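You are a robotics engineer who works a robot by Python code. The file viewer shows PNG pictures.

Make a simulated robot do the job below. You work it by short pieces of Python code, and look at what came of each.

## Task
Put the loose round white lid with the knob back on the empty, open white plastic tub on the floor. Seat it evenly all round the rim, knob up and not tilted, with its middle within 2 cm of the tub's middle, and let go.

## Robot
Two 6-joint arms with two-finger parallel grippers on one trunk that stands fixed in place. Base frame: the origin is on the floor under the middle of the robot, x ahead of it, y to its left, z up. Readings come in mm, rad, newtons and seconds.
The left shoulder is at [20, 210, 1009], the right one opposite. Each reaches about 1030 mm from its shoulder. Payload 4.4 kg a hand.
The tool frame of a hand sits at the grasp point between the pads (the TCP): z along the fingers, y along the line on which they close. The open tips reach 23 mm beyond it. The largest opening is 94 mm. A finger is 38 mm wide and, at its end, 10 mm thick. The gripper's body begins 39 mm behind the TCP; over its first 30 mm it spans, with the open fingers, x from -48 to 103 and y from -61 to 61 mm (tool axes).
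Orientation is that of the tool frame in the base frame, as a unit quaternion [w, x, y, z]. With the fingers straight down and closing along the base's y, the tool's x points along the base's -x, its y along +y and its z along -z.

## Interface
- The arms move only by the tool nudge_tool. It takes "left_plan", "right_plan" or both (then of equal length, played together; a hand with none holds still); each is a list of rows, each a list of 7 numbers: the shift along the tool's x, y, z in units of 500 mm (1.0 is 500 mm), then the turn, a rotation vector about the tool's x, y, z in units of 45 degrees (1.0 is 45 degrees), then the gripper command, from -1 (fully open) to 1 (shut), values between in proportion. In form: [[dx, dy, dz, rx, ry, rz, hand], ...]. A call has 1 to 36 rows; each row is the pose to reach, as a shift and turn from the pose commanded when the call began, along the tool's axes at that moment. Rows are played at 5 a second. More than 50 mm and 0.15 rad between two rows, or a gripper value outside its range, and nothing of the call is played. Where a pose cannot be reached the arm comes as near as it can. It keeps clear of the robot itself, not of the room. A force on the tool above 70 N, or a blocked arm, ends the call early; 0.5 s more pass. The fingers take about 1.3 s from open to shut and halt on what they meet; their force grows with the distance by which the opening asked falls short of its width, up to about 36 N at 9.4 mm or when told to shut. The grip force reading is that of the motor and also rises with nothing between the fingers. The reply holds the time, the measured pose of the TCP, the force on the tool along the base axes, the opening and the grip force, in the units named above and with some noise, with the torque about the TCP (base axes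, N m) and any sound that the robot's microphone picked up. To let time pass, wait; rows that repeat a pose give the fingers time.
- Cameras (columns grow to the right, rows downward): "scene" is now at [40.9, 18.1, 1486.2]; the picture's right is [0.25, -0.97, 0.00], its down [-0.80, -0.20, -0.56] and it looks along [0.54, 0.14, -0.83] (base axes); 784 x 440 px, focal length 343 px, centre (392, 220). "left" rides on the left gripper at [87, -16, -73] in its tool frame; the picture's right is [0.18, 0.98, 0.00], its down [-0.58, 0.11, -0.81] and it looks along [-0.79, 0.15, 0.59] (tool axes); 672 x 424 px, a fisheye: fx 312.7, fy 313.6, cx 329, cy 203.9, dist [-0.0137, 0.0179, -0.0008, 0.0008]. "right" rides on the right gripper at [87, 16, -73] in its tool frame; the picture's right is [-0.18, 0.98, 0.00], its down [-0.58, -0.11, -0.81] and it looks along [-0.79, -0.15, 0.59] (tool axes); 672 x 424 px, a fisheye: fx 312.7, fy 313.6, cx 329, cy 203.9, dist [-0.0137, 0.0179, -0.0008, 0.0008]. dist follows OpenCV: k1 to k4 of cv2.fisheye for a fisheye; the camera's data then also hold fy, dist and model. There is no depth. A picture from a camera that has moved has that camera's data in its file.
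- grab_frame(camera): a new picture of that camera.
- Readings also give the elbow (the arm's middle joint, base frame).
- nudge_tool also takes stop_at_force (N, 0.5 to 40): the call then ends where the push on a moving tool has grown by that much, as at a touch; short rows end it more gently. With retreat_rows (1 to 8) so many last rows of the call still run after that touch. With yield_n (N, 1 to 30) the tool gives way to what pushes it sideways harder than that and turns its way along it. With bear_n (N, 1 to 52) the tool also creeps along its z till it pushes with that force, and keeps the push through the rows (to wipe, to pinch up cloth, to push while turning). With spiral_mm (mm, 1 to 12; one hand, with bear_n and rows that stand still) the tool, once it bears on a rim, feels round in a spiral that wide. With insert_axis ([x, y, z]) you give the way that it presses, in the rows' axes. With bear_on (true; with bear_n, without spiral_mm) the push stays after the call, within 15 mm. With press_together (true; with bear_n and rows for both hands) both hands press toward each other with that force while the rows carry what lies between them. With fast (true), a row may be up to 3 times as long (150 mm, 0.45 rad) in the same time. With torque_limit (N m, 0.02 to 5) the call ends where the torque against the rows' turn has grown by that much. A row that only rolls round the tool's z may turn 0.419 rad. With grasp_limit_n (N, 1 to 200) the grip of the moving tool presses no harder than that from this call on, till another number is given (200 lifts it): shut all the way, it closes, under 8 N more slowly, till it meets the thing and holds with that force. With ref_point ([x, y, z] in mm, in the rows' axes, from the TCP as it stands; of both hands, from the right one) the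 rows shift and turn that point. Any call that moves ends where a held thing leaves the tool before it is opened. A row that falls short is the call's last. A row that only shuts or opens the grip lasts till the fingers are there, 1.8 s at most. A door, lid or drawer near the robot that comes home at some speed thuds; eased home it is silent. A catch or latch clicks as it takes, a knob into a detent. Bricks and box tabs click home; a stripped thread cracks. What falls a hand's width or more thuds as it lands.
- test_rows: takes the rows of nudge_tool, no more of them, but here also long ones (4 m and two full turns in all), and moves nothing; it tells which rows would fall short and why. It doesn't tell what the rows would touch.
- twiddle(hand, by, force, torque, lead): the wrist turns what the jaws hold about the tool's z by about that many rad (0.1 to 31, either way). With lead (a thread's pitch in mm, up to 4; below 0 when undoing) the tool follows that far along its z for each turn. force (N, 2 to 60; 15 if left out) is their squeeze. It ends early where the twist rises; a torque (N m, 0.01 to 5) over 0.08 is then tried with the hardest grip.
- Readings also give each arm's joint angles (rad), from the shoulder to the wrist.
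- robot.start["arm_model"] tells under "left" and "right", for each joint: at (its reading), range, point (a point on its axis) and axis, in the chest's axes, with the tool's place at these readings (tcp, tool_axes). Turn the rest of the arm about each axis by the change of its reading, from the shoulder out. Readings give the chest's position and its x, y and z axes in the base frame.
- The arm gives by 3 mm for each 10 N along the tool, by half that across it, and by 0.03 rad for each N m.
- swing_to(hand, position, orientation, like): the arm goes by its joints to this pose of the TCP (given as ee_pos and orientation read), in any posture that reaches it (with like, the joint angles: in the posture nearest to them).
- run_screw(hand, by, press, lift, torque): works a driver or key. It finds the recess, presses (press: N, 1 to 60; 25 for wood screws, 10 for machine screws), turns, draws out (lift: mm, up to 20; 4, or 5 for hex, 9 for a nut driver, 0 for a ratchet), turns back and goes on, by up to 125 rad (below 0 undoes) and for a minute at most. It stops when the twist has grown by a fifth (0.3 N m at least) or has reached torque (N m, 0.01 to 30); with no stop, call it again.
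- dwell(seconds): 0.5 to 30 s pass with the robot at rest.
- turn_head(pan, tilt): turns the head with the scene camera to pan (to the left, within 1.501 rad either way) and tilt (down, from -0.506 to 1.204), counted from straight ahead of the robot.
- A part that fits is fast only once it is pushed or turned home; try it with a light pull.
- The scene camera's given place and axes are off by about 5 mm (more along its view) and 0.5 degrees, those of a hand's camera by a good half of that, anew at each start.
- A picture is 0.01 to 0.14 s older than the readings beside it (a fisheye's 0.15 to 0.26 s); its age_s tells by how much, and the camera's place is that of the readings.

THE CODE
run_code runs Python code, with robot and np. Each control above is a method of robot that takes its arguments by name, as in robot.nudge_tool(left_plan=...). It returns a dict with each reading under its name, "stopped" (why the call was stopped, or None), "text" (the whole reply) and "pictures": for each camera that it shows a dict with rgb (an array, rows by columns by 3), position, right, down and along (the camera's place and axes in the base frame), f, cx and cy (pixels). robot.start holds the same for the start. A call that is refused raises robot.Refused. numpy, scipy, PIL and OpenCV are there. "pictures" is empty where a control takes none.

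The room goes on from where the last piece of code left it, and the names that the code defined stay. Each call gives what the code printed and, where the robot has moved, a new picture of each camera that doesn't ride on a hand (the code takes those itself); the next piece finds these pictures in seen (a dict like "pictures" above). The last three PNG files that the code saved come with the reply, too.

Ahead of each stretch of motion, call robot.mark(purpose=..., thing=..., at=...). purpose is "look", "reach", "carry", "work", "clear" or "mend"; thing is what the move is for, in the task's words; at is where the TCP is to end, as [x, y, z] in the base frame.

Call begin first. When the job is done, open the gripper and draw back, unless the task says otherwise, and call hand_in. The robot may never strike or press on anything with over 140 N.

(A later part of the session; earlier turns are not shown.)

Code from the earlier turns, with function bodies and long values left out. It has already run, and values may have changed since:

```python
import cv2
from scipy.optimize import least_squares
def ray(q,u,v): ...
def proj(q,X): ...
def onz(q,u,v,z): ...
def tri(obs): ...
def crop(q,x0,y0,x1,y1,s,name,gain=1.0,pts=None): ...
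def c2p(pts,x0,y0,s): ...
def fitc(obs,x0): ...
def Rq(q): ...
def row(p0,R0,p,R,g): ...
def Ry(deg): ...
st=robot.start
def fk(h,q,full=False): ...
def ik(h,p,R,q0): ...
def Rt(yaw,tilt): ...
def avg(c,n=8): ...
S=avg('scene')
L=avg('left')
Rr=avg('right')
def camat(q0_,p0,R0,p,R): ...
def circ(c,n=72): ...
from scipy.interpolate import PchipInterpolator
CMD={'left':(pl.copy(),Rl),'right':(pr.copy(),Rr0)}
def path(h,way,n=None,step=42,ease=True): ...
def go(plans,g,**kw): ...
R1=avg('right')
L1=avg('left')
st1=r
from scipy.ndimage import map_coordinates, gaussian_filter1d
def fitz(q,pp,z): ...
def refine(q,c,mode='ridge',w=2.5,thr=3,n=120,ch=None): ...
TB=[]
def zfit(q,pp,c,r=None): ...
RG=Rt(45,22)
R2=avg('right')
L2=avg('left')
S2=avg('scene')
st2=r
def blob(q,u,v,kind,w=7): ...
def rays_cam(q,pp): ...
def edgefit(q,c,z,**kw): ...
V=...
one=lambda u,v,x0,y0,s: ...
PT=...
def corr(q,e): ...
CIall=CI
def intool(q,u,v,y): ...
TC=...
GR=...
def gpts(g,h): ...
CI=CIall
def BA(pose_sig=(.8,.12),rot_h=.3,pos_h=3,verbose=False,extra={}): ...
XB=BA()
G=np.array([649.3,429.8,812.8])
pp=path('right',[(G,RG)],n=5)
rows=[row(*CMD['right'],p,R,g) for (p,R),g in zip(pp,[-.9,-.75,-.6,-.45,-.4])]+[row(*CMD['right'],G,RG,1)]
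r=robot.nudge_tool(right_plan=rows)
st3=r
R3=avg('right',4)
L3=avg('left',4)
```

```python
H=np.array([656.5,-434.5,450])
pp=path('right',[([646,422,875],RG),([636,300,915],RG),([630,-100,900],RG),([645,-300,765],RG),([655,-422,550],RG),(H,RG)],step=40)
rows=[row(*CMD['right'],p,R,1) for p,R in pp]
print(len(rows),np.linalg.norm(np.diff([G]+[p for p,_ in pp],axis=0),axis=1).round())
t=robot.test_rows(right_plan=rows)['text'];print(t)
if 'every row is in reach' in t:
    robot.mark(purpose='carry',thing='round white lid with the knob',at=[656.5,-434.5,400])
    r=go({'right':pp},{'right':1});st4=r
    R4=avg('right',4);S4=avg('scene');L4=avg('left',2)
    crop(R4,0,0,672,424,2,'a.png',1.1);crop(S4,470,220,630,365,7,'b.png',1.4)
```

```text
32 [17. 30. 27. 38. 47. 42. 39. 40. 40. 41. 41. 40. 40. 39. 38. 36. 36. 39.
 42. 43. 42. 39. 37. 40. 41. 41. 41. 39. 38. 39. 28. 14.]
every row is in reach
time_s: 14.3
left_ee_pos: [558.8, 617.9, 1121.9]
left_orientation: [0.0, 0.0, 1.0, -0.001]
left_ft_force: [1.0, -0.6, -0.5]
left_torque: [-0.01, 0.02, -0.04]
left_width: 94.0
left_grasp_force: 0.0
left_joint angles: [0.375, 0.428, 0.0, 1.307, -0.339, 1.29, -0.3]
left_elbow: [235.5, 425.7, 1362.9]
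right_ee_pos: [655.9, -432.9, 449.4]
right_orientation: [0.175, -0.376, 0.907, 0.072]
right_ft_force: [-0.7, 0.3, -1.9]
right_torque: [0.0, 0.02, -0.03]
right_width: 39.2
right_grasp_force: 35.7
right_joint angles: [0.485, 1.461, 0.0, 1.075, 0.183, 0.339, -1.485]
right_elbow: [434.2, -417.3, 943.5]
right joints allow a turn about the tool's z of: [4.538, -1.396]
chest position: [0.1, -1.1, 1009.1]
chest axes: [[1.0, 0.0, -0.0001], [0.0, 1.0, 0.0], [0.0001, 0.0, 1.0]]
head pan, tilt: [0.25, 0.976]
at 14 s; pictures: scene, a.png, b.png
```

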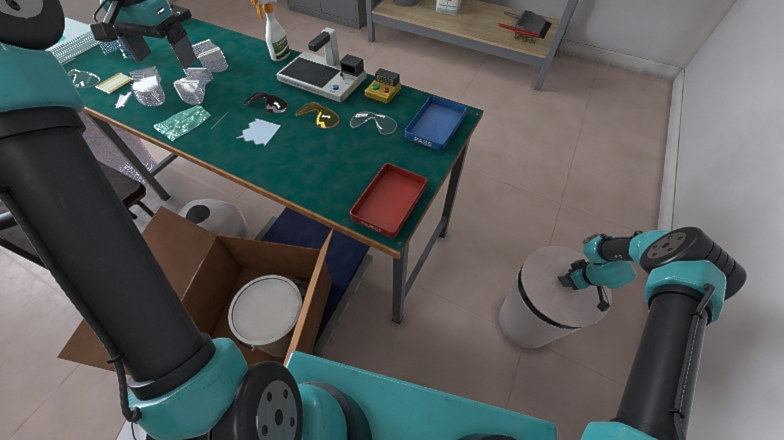

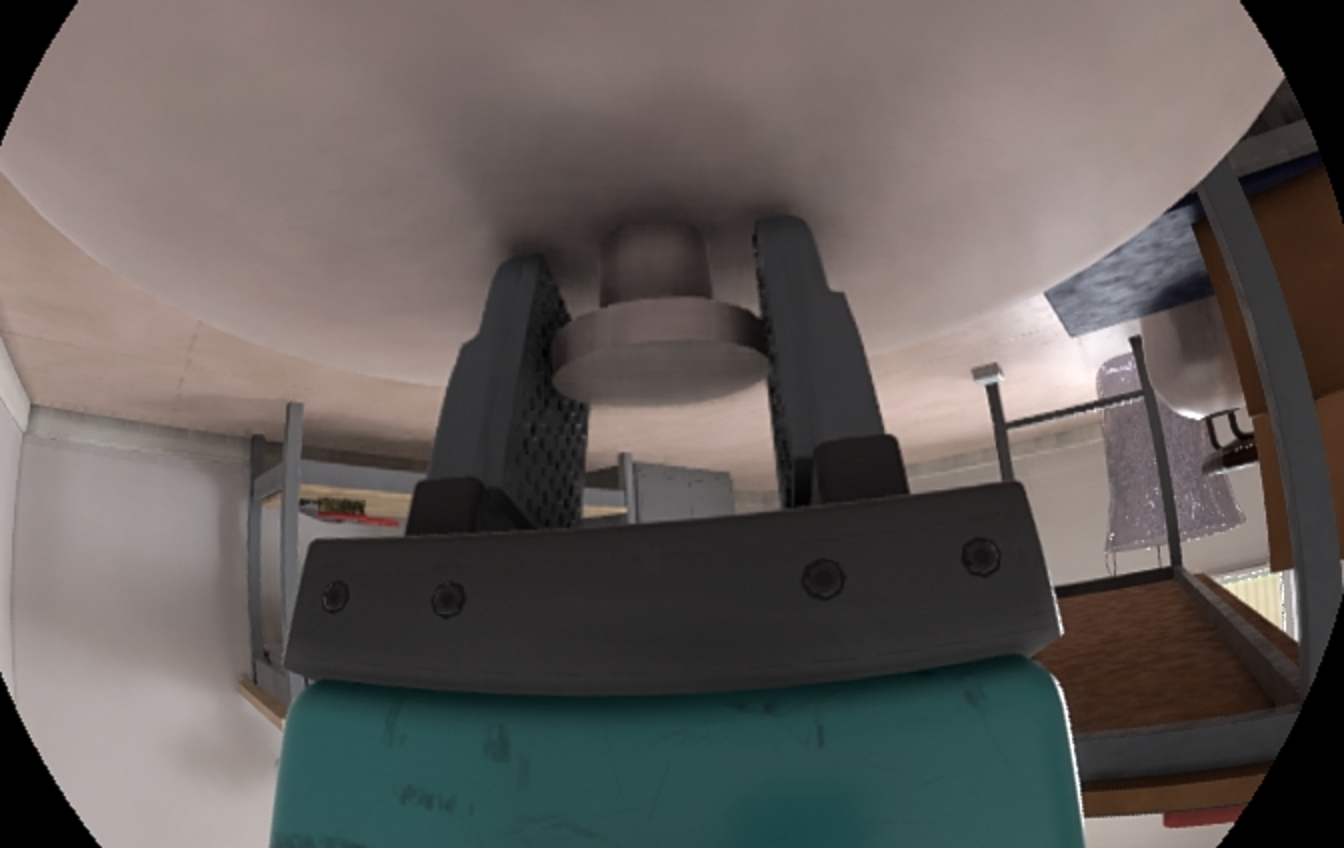

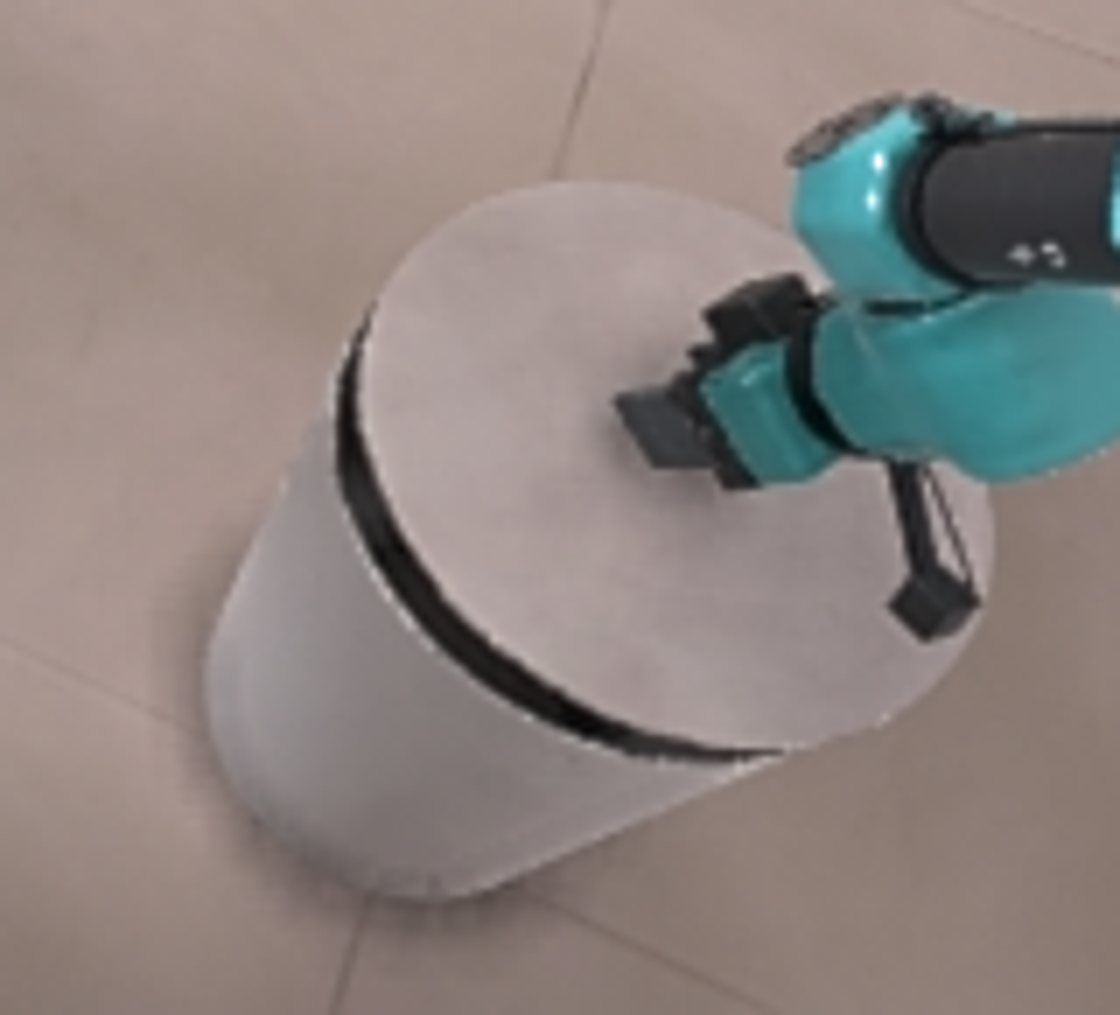

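```python
S4c=corr(S4,XB['scene']);Sc=corr(S,XB['scene'])
dl=R4['position']-R3['position'];print('camera shift',dl, np.array(st4['right_ee_pos'])-st3['right_ee_pos'],R3['along'],R4['along'],R3['right'],R4['right'])
pred=np.r_[XB['lid']+dl[:2],XB['lz']+dl[2],XB['lr']];print('pred',pred)
m=c2p([(362,385),(380,295),(430,230),(500,192),(590,181),(680,197),(750,228),(992,520),(985,600),(940,675),(880,720),(800,746),(720,743),(620,715),(520,660),(440,585),(385,490)],470,220,7)
c,sd=fitz(S4c,m,pred[2]);print(c,sd)
g=dict(S4c);g['rgb']=np.dstack([S4['rgb'][...,2]]*3)
e=edgefit(g,c,pred[2],w=1.5,thr=4,n=200);c,sd=fitz(S4c,e,pred[2]);print(len(e),c,sd)
print('tub',fitz(Sc,TB[0][1],XB['tz'][0]))
crop(S4c,495,230,625,345,9,'b.png',1.4,[((255,0,0),e),((0,255,0),proj(S4c,circ(pred,200))),((0,0,255),proj(S4c,circ(np.r_[XB['tub'],XB['tz'],XB['tr']],200)))])
```

```text
camera shift [   7.7 -863.4 -361.6] [   5.7 -862.3 -364.2] [ 0.781   0.5711 -0.2527] [ 0.7808  0.5723 -0.2505] [-0.5745  0.8157  0.0681] [-0.5756  0.8149  0.0677]
pred [ 658.62034008 -431.22863374  405.41175835  147.8392328 ]
[ 654.75185139 -434.89238752  405.41175835  147.15965716] 1.71113988764903
161 [ 653.78002346 -434.734609    405.41175835  147.95251864] 0.7234413682362661
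tub (array([ 658.20515501, -432.53823435,  348.99234658,  142.35542047]), np.float64(0.8346201190618832))
at 14 s; pictures: b.png
```

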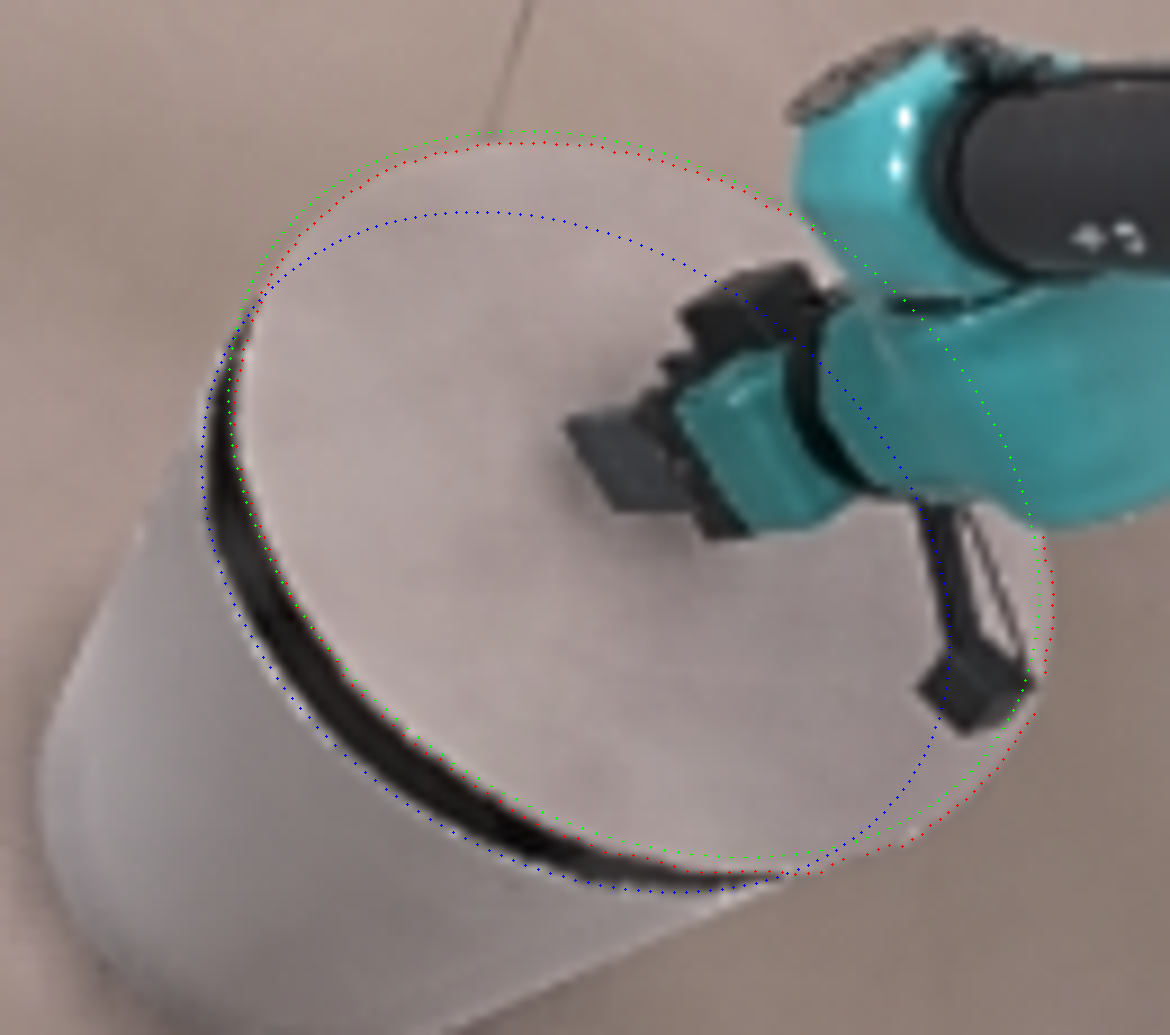

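```python
xy=[659.8,-431.8]
pp=[(np.array([658.5,-432.8,441]),RG)]+[(np.array([*xy,z]),RG) for z in [431,423,418,414,410,407,404,401,398,395,392,389,386]]
robot.mark(purpose='carry',thing='round white lid with the knob',at=[*xy,399])
r=go({'right':pp},{'right':1},stop_at_force=4);st5=r
R5=avg('right',4);S5=avg('scene')
crop(R5,0,0,672,424,2,'a.png',1.1);crop(S5,470,220,630,365,7,'b.png',1.4)
```

```text
time_s: 16.8
left_ee_pos: [558.8, 617.9, 1121.9]
left_orientation: [0.0, 0.0, 1.0, -0.001]
left_ft_force: [0.1, -0.3, 0.7]
left_torque: [-0.03, -0.01, 0.02]
left_width: 94.0
left_grasp_force: 0.2
left_joint angles: [0.375, 0.428, 0.0, 1.307, -0.339, 1.29, -0.3]
left_elbow: [235.5, 425.7, 1362.9]
right_ee_pos: [659.4, -430.8, 412.5]
right_orientation: [0.175, -0.376, 0.907, 0.072]
right_ft_force: [-0.4, 0.5, -1.5]
right_torque: [0.04, 0.0, 0.0]
right_width: 39.2
right_grasp_force: 36.0
right_joint angles: [0.497, 1.553, 0.0, 0.951, 0.176, 0.372, -1.485]
right_elbow: [429.7, -408.7, 900.0]
right joints allow a turn about the tool's z of: [4.363, -1.396]
chest position: [0.1, -1.1, 1009.1]
chest axes: [[1.0, 0.0, 0.0], [0.0, 1.0, 0.0], [0.0, 0.0, 1.0]]
head pan, tilt: [0.25, 0.976]
stopped in row 7 (right hand): the force on the tool changed by as much as was asked; the commanded pose now lies on the row's line, as far along as the tool got
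at 17 s; pictures: scene, a.png, b.png
```

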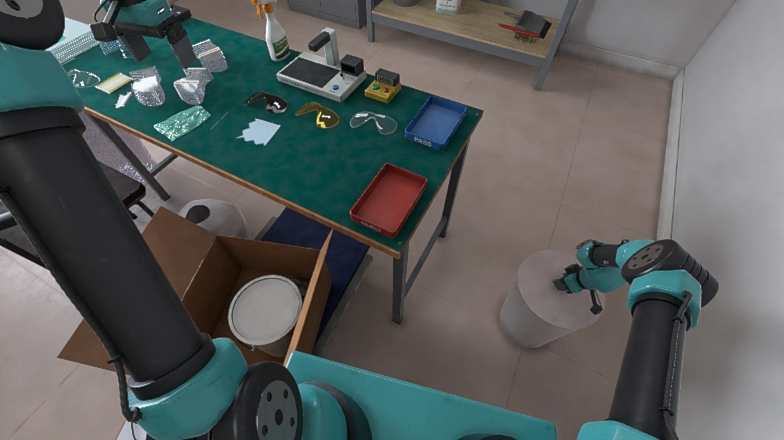

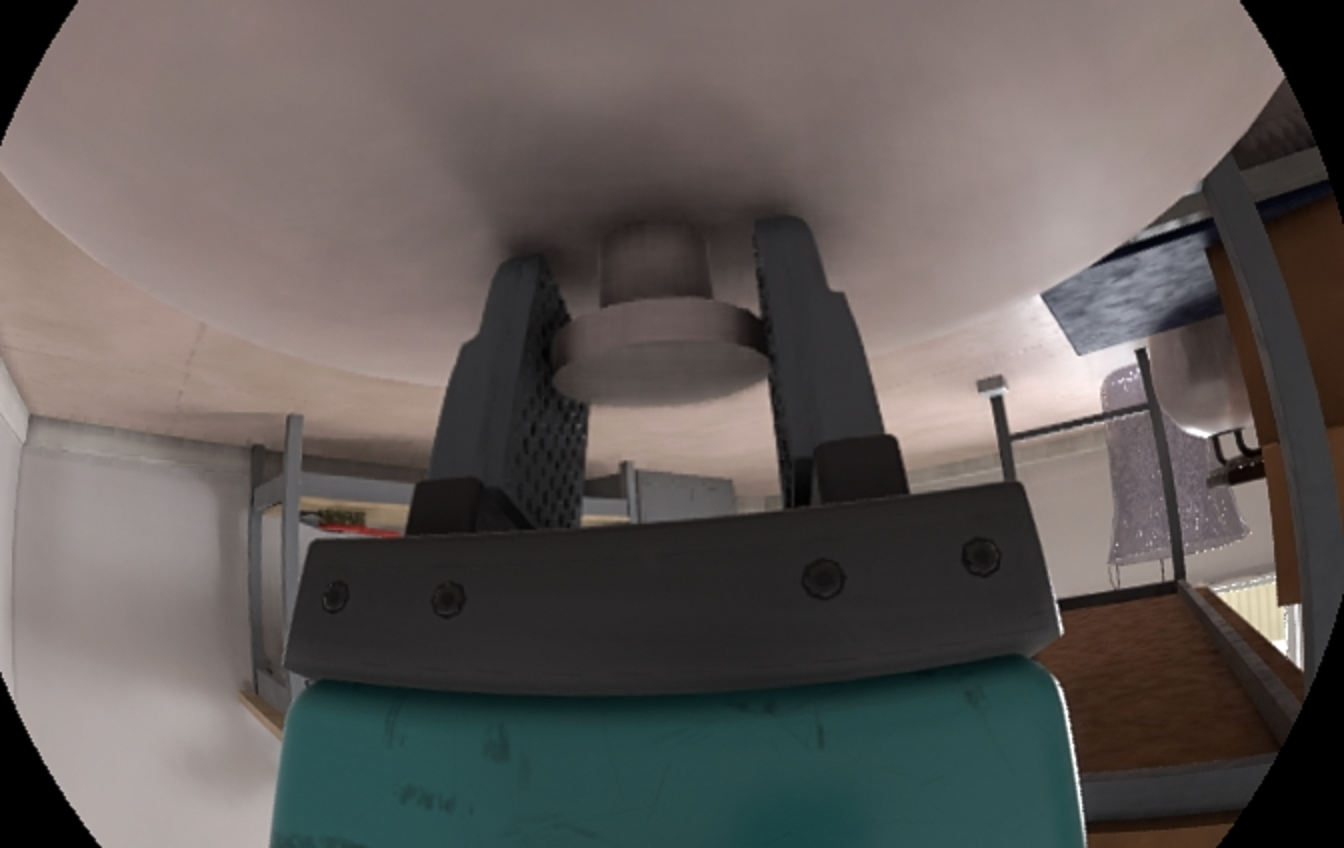

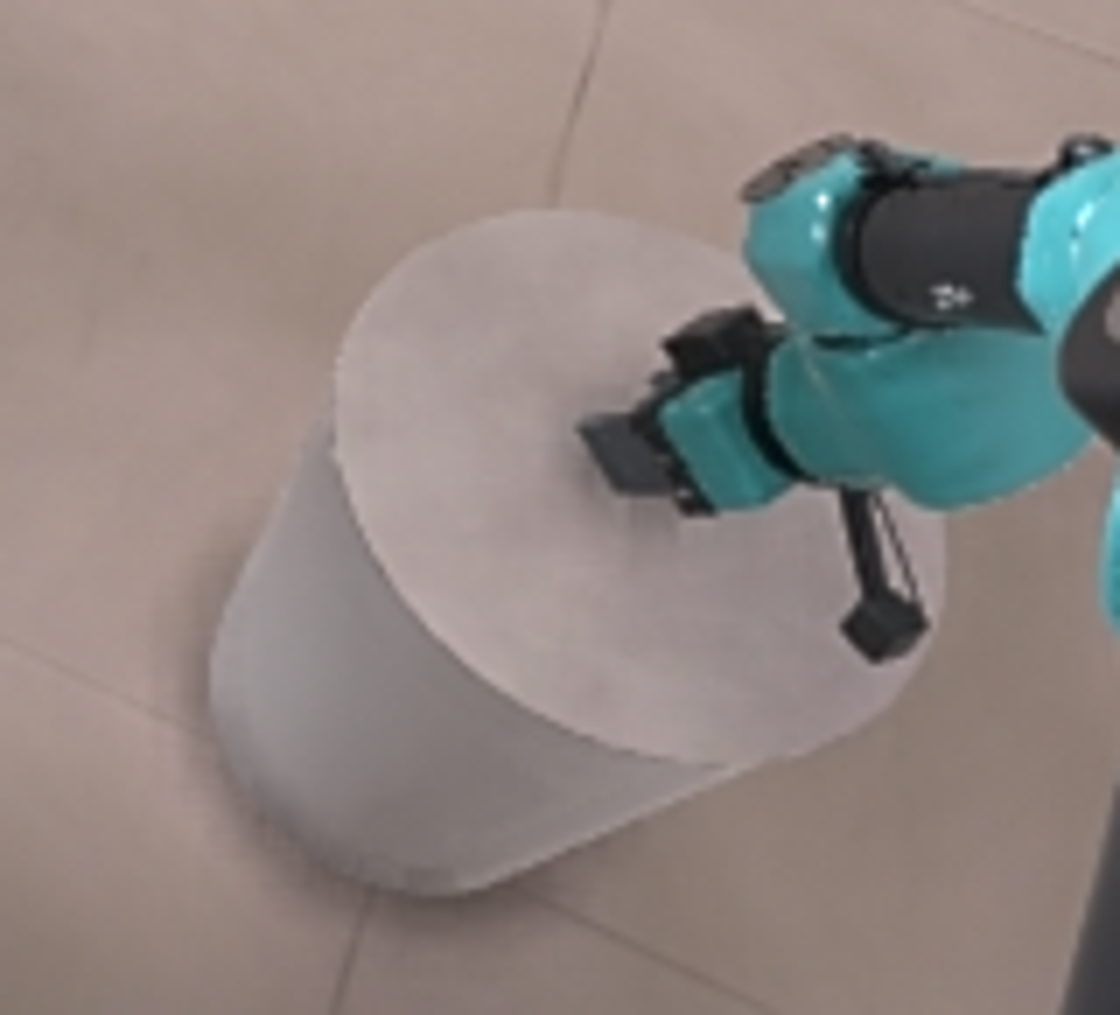

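```python
S5c=corr(S5,XB['scene'])
d=np.clip(128+4*(S5['rgb']-S4['rgb']*S5['rgb'][360:400,420:500].mean()/S4['rgb'][360:400,420:500].mean()),0,255);crop(dict(rgb=d),470,220,630,365,7,'a.png')
A=np.hstack([S4['rgb'][265:360,490:590],S5['rgb'][265:360,490:590]]);crop(dict(rgb=(A-50)*2.8),0,0,200,95,8,'b.png')
z5=pred[2]+st5['right_ee_pos'][2]-st4['right_ee_pos'][2]
g=dict(S5c);g['rgb']=np.dstack([S5['rgb'][...,2]]*3)
e5=edgefit(g,[657.3,-432.6,z5,148],z5,w=1.5,thr=3,n=200);print(len(e5),fitz(S5c,e5,z5))
print(R5['position']-R4['position'])
d=np.clip(128+4*(R5['rgb']-R4['rgb']),0,255);crop(dict(rgb=d),0,0,672,260,2,'c.png')
```

```text
154 (array([ 657.62573569, -432.83860741,  368.51175835,  147.37813631]), np.float64(0.6031295057713841))
[  2.4   3.2 -38.9]
at 17 s; pictures: a.png, b.png, c.png
```

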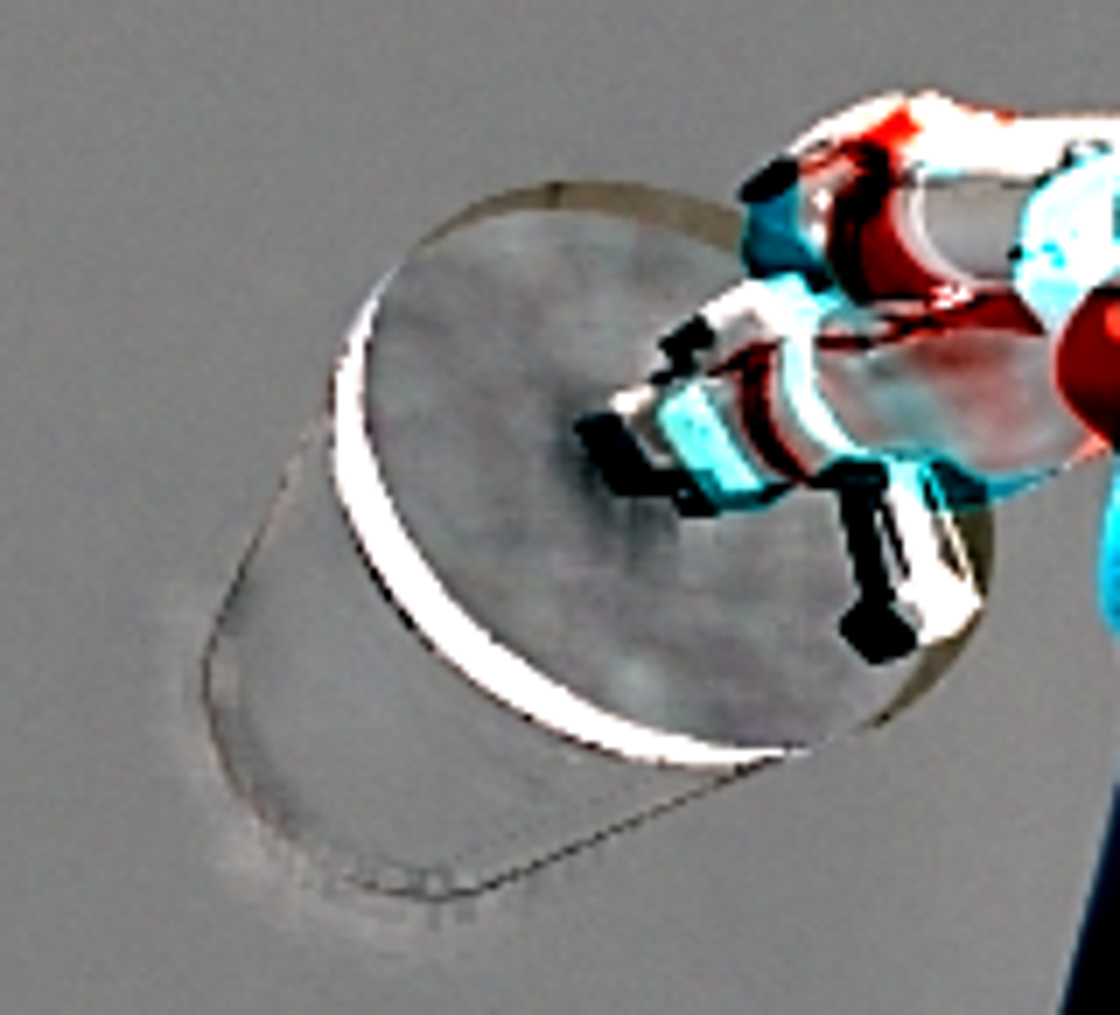

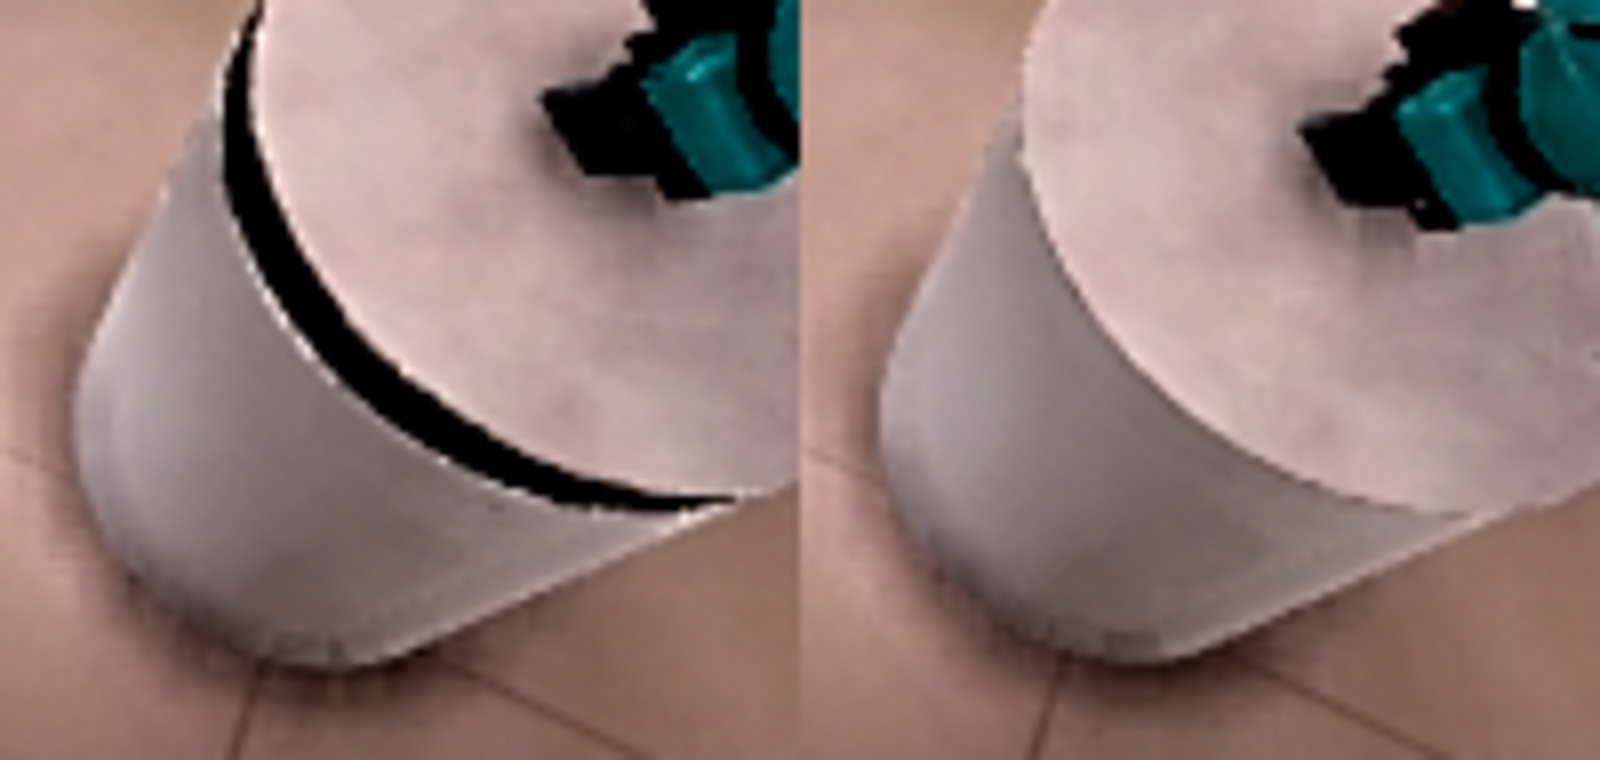

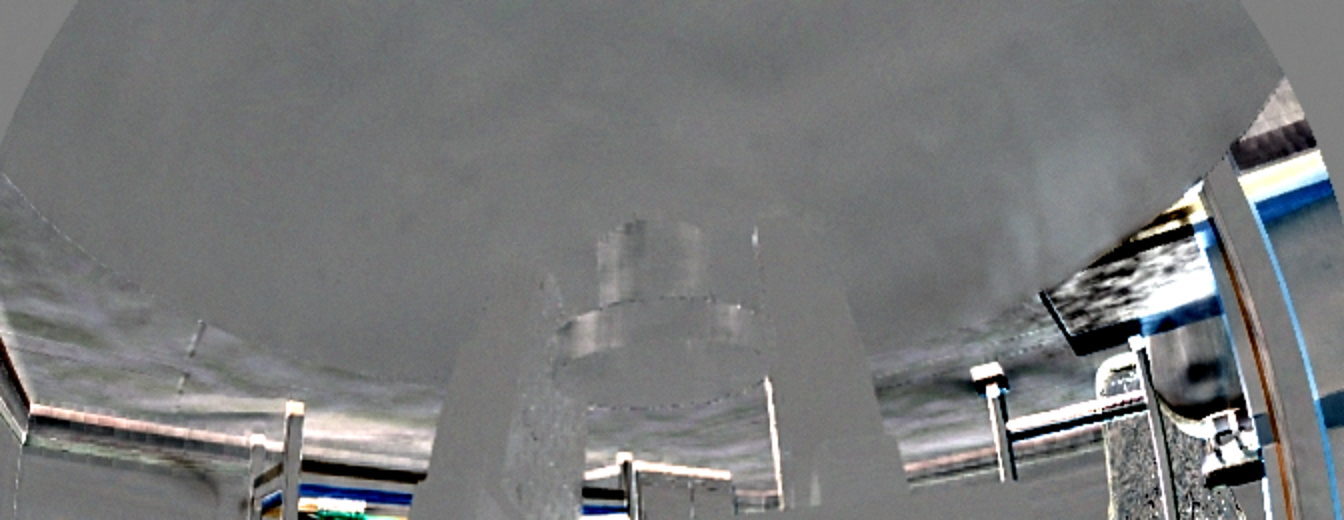

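```python
CMD['right']=(np.array([*xy,412.3]),RG)
xy=[659.0,-431.6]
pp=[(np.array([*xy,z]),RG) for z in np.arange(410.5,391,-1.5)]
robot.mark(purpose='work',thing='round white lid with the knob',at=[*xy,401])
r=go({'right':pp},{'right':1},stop_at_force=12);st6=r
R6=avg('right',4);S6=avg('scene')
d=np.clip(128+4*(R6['rgb']-R5['rgb']),0,255);crop(dict(rgb=d),0,0,672,260,2,'a.png')
d=np.clip(128+4*(S6['rgb']-S5['rgb']),0,255);crop(dict(rgb=d),470,220,630,365,6,'c.png')
crop(S6,470,220,630,365,7,'b.png',1.4)
```

```text
time_s: 18.5
left_ee_pos: [558.8, 617.9, 1121.9]
left_orientation: [0.0, 0.0, 1.0, -0.001]
left_ft_force: [0.0, -0.3, 0.2]
left_torque: [-0.02, 0.01, 0.0]
left_width: 94.0
left_grasp_force: 0.2
left_joint angles: [0.375, 0.428, 0.0, 1.307, -0.339, 1.29, -0.3]
left_elbow: [235.5, 425.7, 1362.9]
right_ee_pos: [658.3, -431.2, 409.4]
right_orientation: [0.175, -0.376, 0.907, 0.073]
right_ft_force: [-0.5, 0.2, -0.2]
right_torque: [0.01, 0.17, -0.01]
right_width: 39.2
right_grasp_force: 36.2
right_joint angles: [0.497, 1.56, 0.0, 0.944, 0.176, 0.374, -1.487]
right_elbow: [429.8, -411.0, 896.5]
right joints allow a turn about the tool's z of: [4.538, -1.396]
chest position: [0.1, -1.1, 1009.1]
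chest axes: [[1.0, 0.0, 0.0], [0.0, 1.0, 0.0], [0.0, 0.0, 1.0]]
head pan, tilt: [0.25, 0.976]
stopped in row 6 (right hand): the force on the tool changed by as much as was asked; the commanded pose now lies on the row's line, as far along as the tool got
at 19 s; pictures: scene, a.png, c.png, b.png
```

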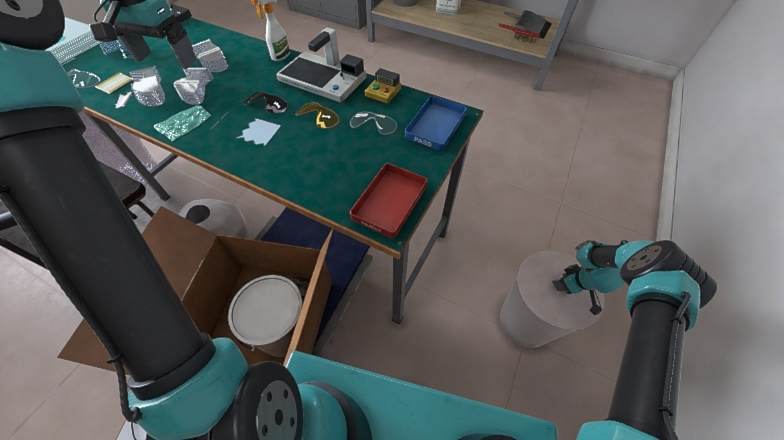

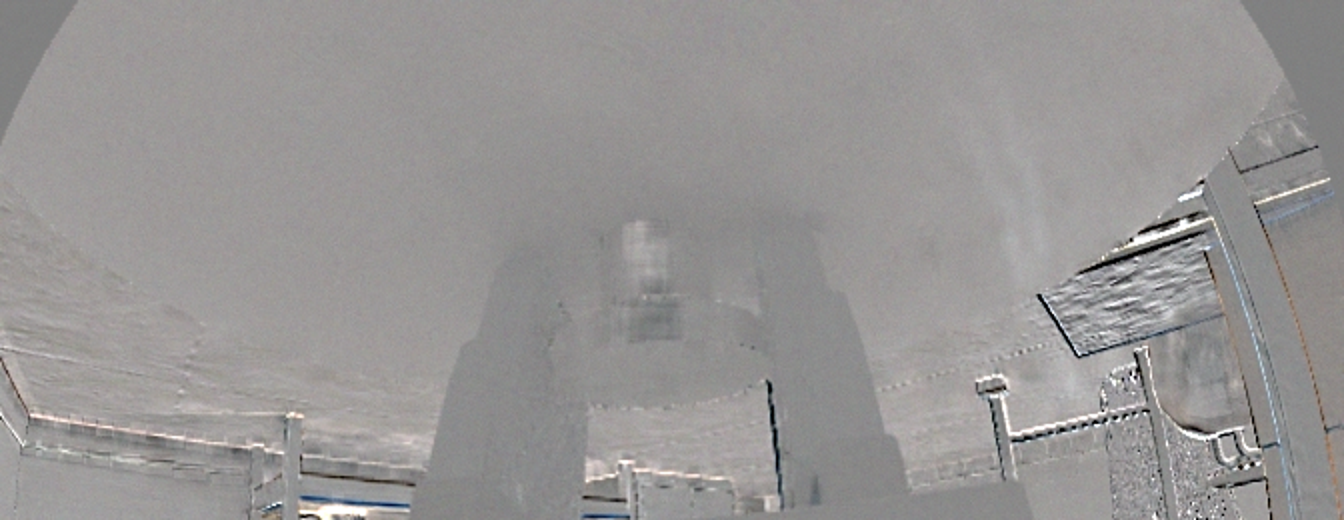

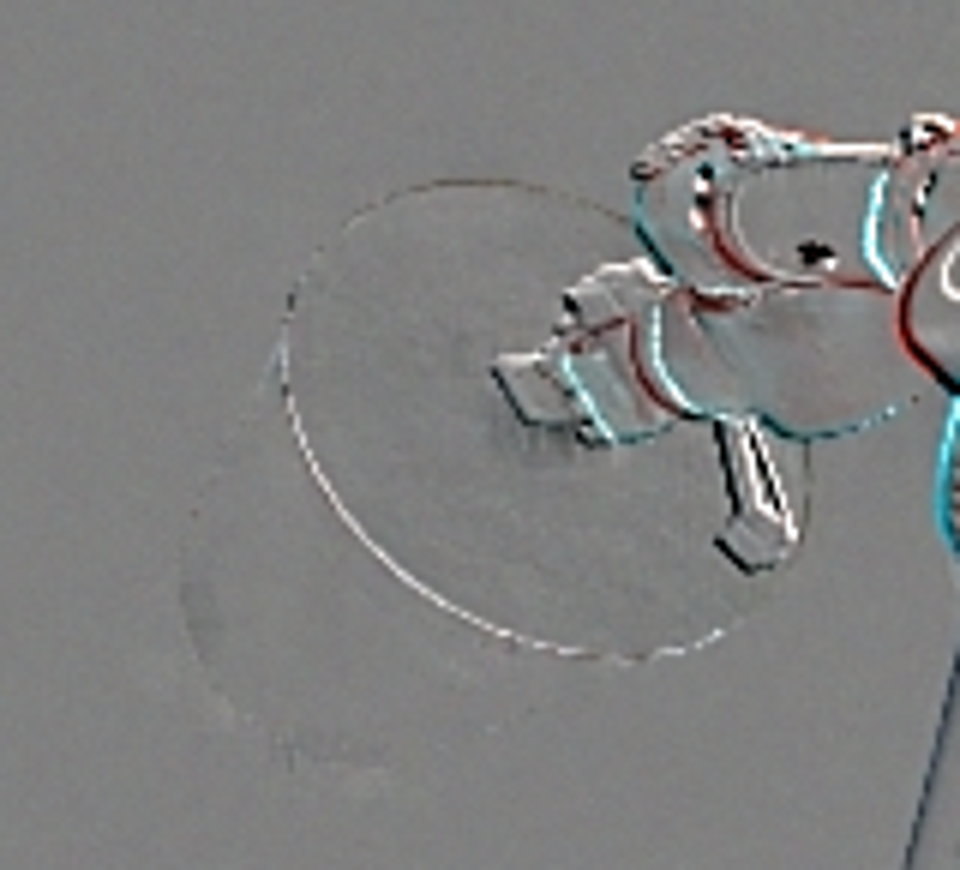

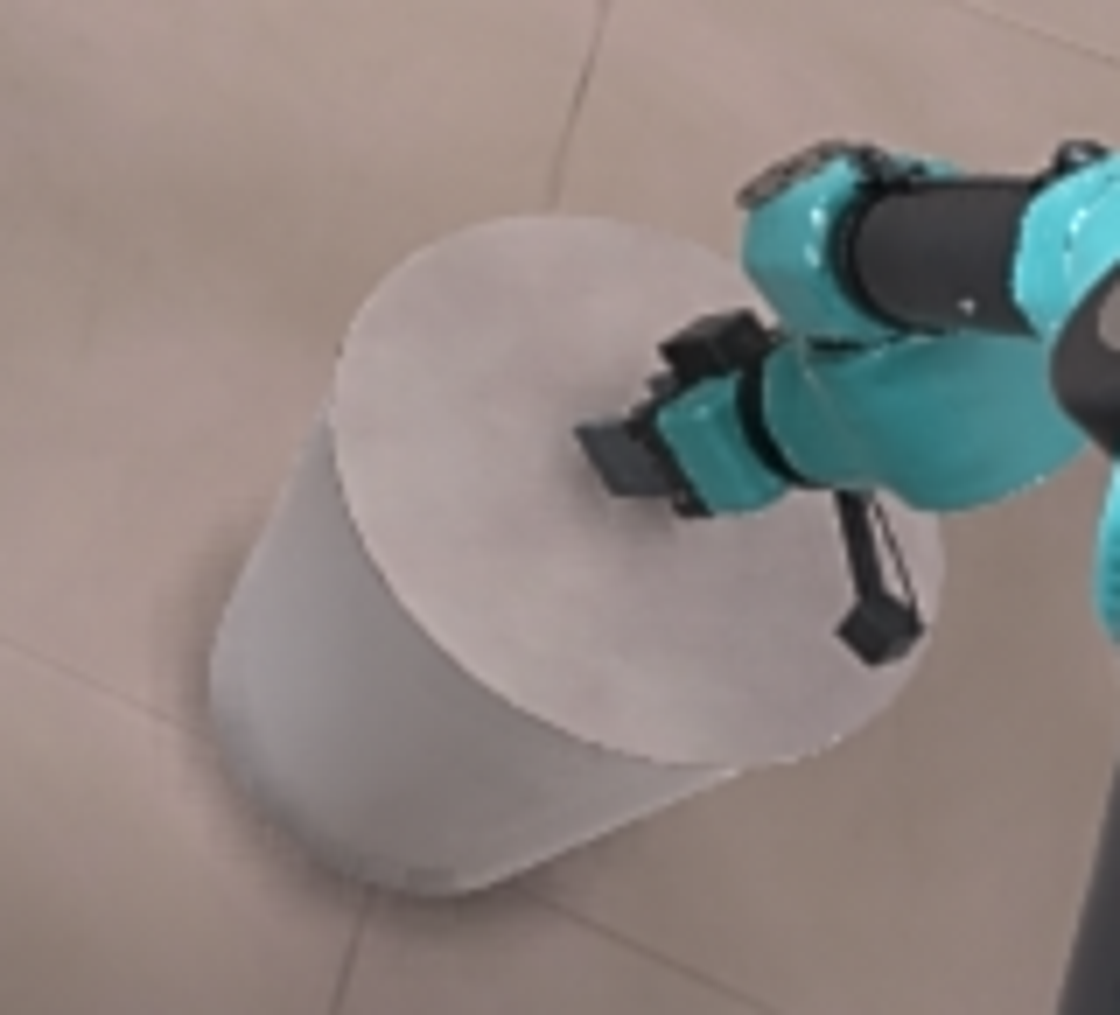

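```python
S6c=corr(S6,XB['scene']);R1c=corr(R1,XB['right']+XB['vR1'])
# plate thickness from the earlier side view
under=c2p([(490,3),(370,78),(240,205),(160,325),(85,500)],495,0,5)
print('plate underside z on table',zfit(R1c,under,XB['lid'],XB['lr'][0]),'top',XB['lz'],'table',XB['pc1'][2],XB['pc3'][2])
z6=XB['lz'][0]+st6['right_ee_pos'][2]-st3['right_ee_pos'][2]
g=dict(S6c);g['rgb']=np.dstack([S6['rgb'][...,2]]*3)
e6=edgefit(g,[658,-433.6,z6,148],z6,w=1.5,thr=3,n=200);c6=fitz(S6c,e6,z6)[0];print('lid',c6)
# tub outline: grey against the pink floor
def outline(q):
    a=q['rgb'];s=(a[...,2]/a[...,0]);out=[]
    m=c2p([(300,455),(270,520),(235,590),(210,650),(210,720),(235,785),(290,850),(350,885),(420,898),(480,886),(560,852),(640,815),(700,790)],470,220,7)
    t=np.linspace(0,len(m)-1,70);u=PchipInterpolator(np.arange(len(m)),m)(t);tn=np.gradient(u,axis=0);nr=np.c_[-tn[:,1],tn[:,0]];nr/=np.linalg.norm(nr,axis=1)[:,None]
    ss=np.arange(-5,5.01,.1)
    for p_,n_ in zip(u,nr):
        pp=p_+ss[:,None]*n_;v=map_coordinates(s,[pp[:,1],pp[:,0]],order=1);d=-gaussian_filter1d(v,7,order=1,mode='nearest');d[abs(ss)>2.5]=-1;out.append(pp[np.argmax(d)])
    return np.array(out)
def cone(q,o):
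    def f(x):
        h=cv2.convexHull(proj(q,np.r_[circ([x[0],x[1],0,x[2]],360),circ([x[0],x[1],355,x[3]],360)]).astype(np.float32))
        return [cv2.pointPolygonTest(h,(float(a),float(b)),True) for a,b in o]
    s=least_squares(f,[655,-430,116,143],diff_step=1e-3);return s.x.round(1),np.std(s.fun).round(2)
o0=outline(S2);o6=outline(S6)
print('tub before',cone(Sc,outline(S)),'now',cone(S6c,o6))
crop(S6c,490,235,620,360,8,'b.png',1.4,[((255,0,0),o6),((0,255,0),e6)])
```

```text
plate underside z on table (array([763.1,  12. ]), np.float64(0.38)) top [767.01175835] table 749.8241423148021 750.5132289792973
lid [ 658.40120222 -433.87379994  362.81175835  147.65499505]
code25:11: RuntimeWarning: divide by zero encountered in divide
  a=q['rgb'];s=(a[...,2]/a[...,0]);out=[]
code25:11: RuntimeWarning: invalid value encountered in divide
  a=q['rgb'];s=(a[...,2]/a[...,0]);out=[]
tub before (array([ 651.5, -428.9,  113.3,  142.1]), np.float64(0.15)) now (array([ 655.9, -432.2,  113.4,  142.2]), np.float64(0.16))
at 19 s; pictures: b.png
```

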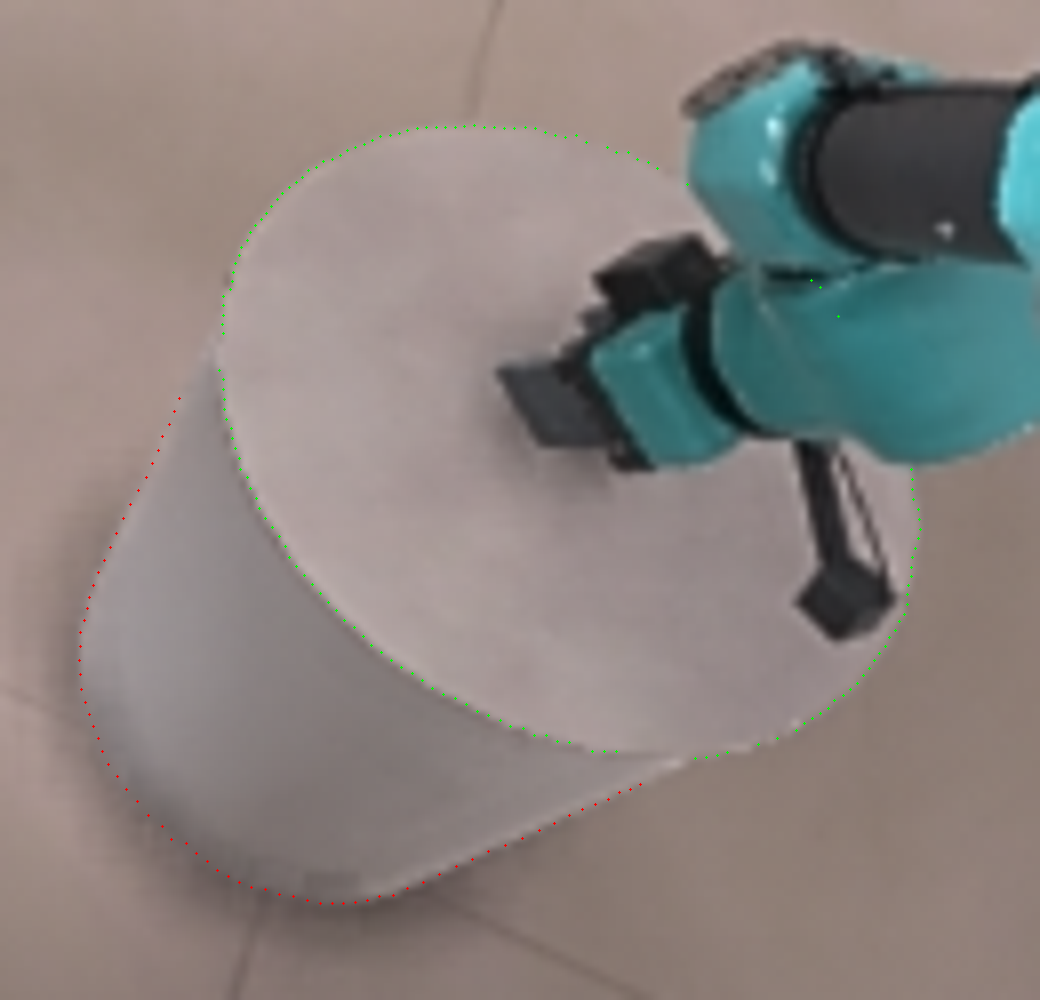

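```python
p=CMD['right'][0];Rc=CMD['right'][1]
E=p+np.array([-55,-55,210])
robot.mark(purpose='clear',thing='round white lid with the knob',at=E.tolist())
pp=path('right',[(E,Rc)])
rows=[[0,0,0,0,0,0,-.5]]+[row(p,Rc,a,b,-1) for a,b in pp]
r=robot.nudge_tool(right_plan=rows);print(r['text']);CMD['right']=(E,Rc)
R7=avg('right',6);S7=avg('scene')
S7c=corr(S7,XB['scene']);R7c=corr(R7,XB['right'])
g=dict(S7c);g['rgb']=np.dstack([S7['rgb'][...,2]]*3)
e7=edgefit(g,c6,z6,w=1.5,thr=3,n=200);print('lid',len(e7),fitz(S7c,e7,z6),'tub',cone(S7c,outline(S7)))
crop(R7,0,0,672,424,2,'a.png',1.1);crop(S7,470,220,630,365,7,'b.png',1.4)
```

```text
time_s: 21.6
left_ee_pos: [558.7, 617.9, 1122.0]
left_orientation: [0.0, 0.0, 1.0, -0.001]
left_ft_force: [0.2, -0.6, -0.6]
left_torque: [-0.03, -0.02, 0.01]
left_width: 94.0
left_grasp_force: 0.0
left_joint angles: [0.375, 0.428, 0.0, 1.307, -0.339, 1.29, -0.3]
left_elbow: [235.5, 425.7, 1362.9]
right_ee_pos: [603.4, -488.5, 620.7]
right_orientation: [0.175, -0.376, 0.907, 0.073]
right_ft_force: [-0.6, 0.8, 0.6]
right_torque: [0.02, -0.04, 0.01]
right_width: 93.9
right_grasp_force: 0.0
right_joint angles: [0.513, 1.056, 0.0, 1.497, 0.215, 0.328, -1.541]
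right_elbow: [392.8, -470.8, 1121.5]
right joints allow a turn about the tool's z of: [4.538, -1.396]
chest position: [0.1, -1.1, 1009.1]
chest axes: [[1.0, 0.0, 0.0], [0.0, 1.0, 0.0], [0.0, 0.0, 1.0]]
head pan, tilt: [0.25, 0.976]
lid 179 (array([ 658.20944523, -433.74161337,  362.81175835,  147.4761573 ]), np.float64(0.647193445385835)) tub (array([ 656.2, -432.6,  113.6,  142.3]), np.float64(0.17))
at 22 s; pictures: scene, a.png, b.png
```

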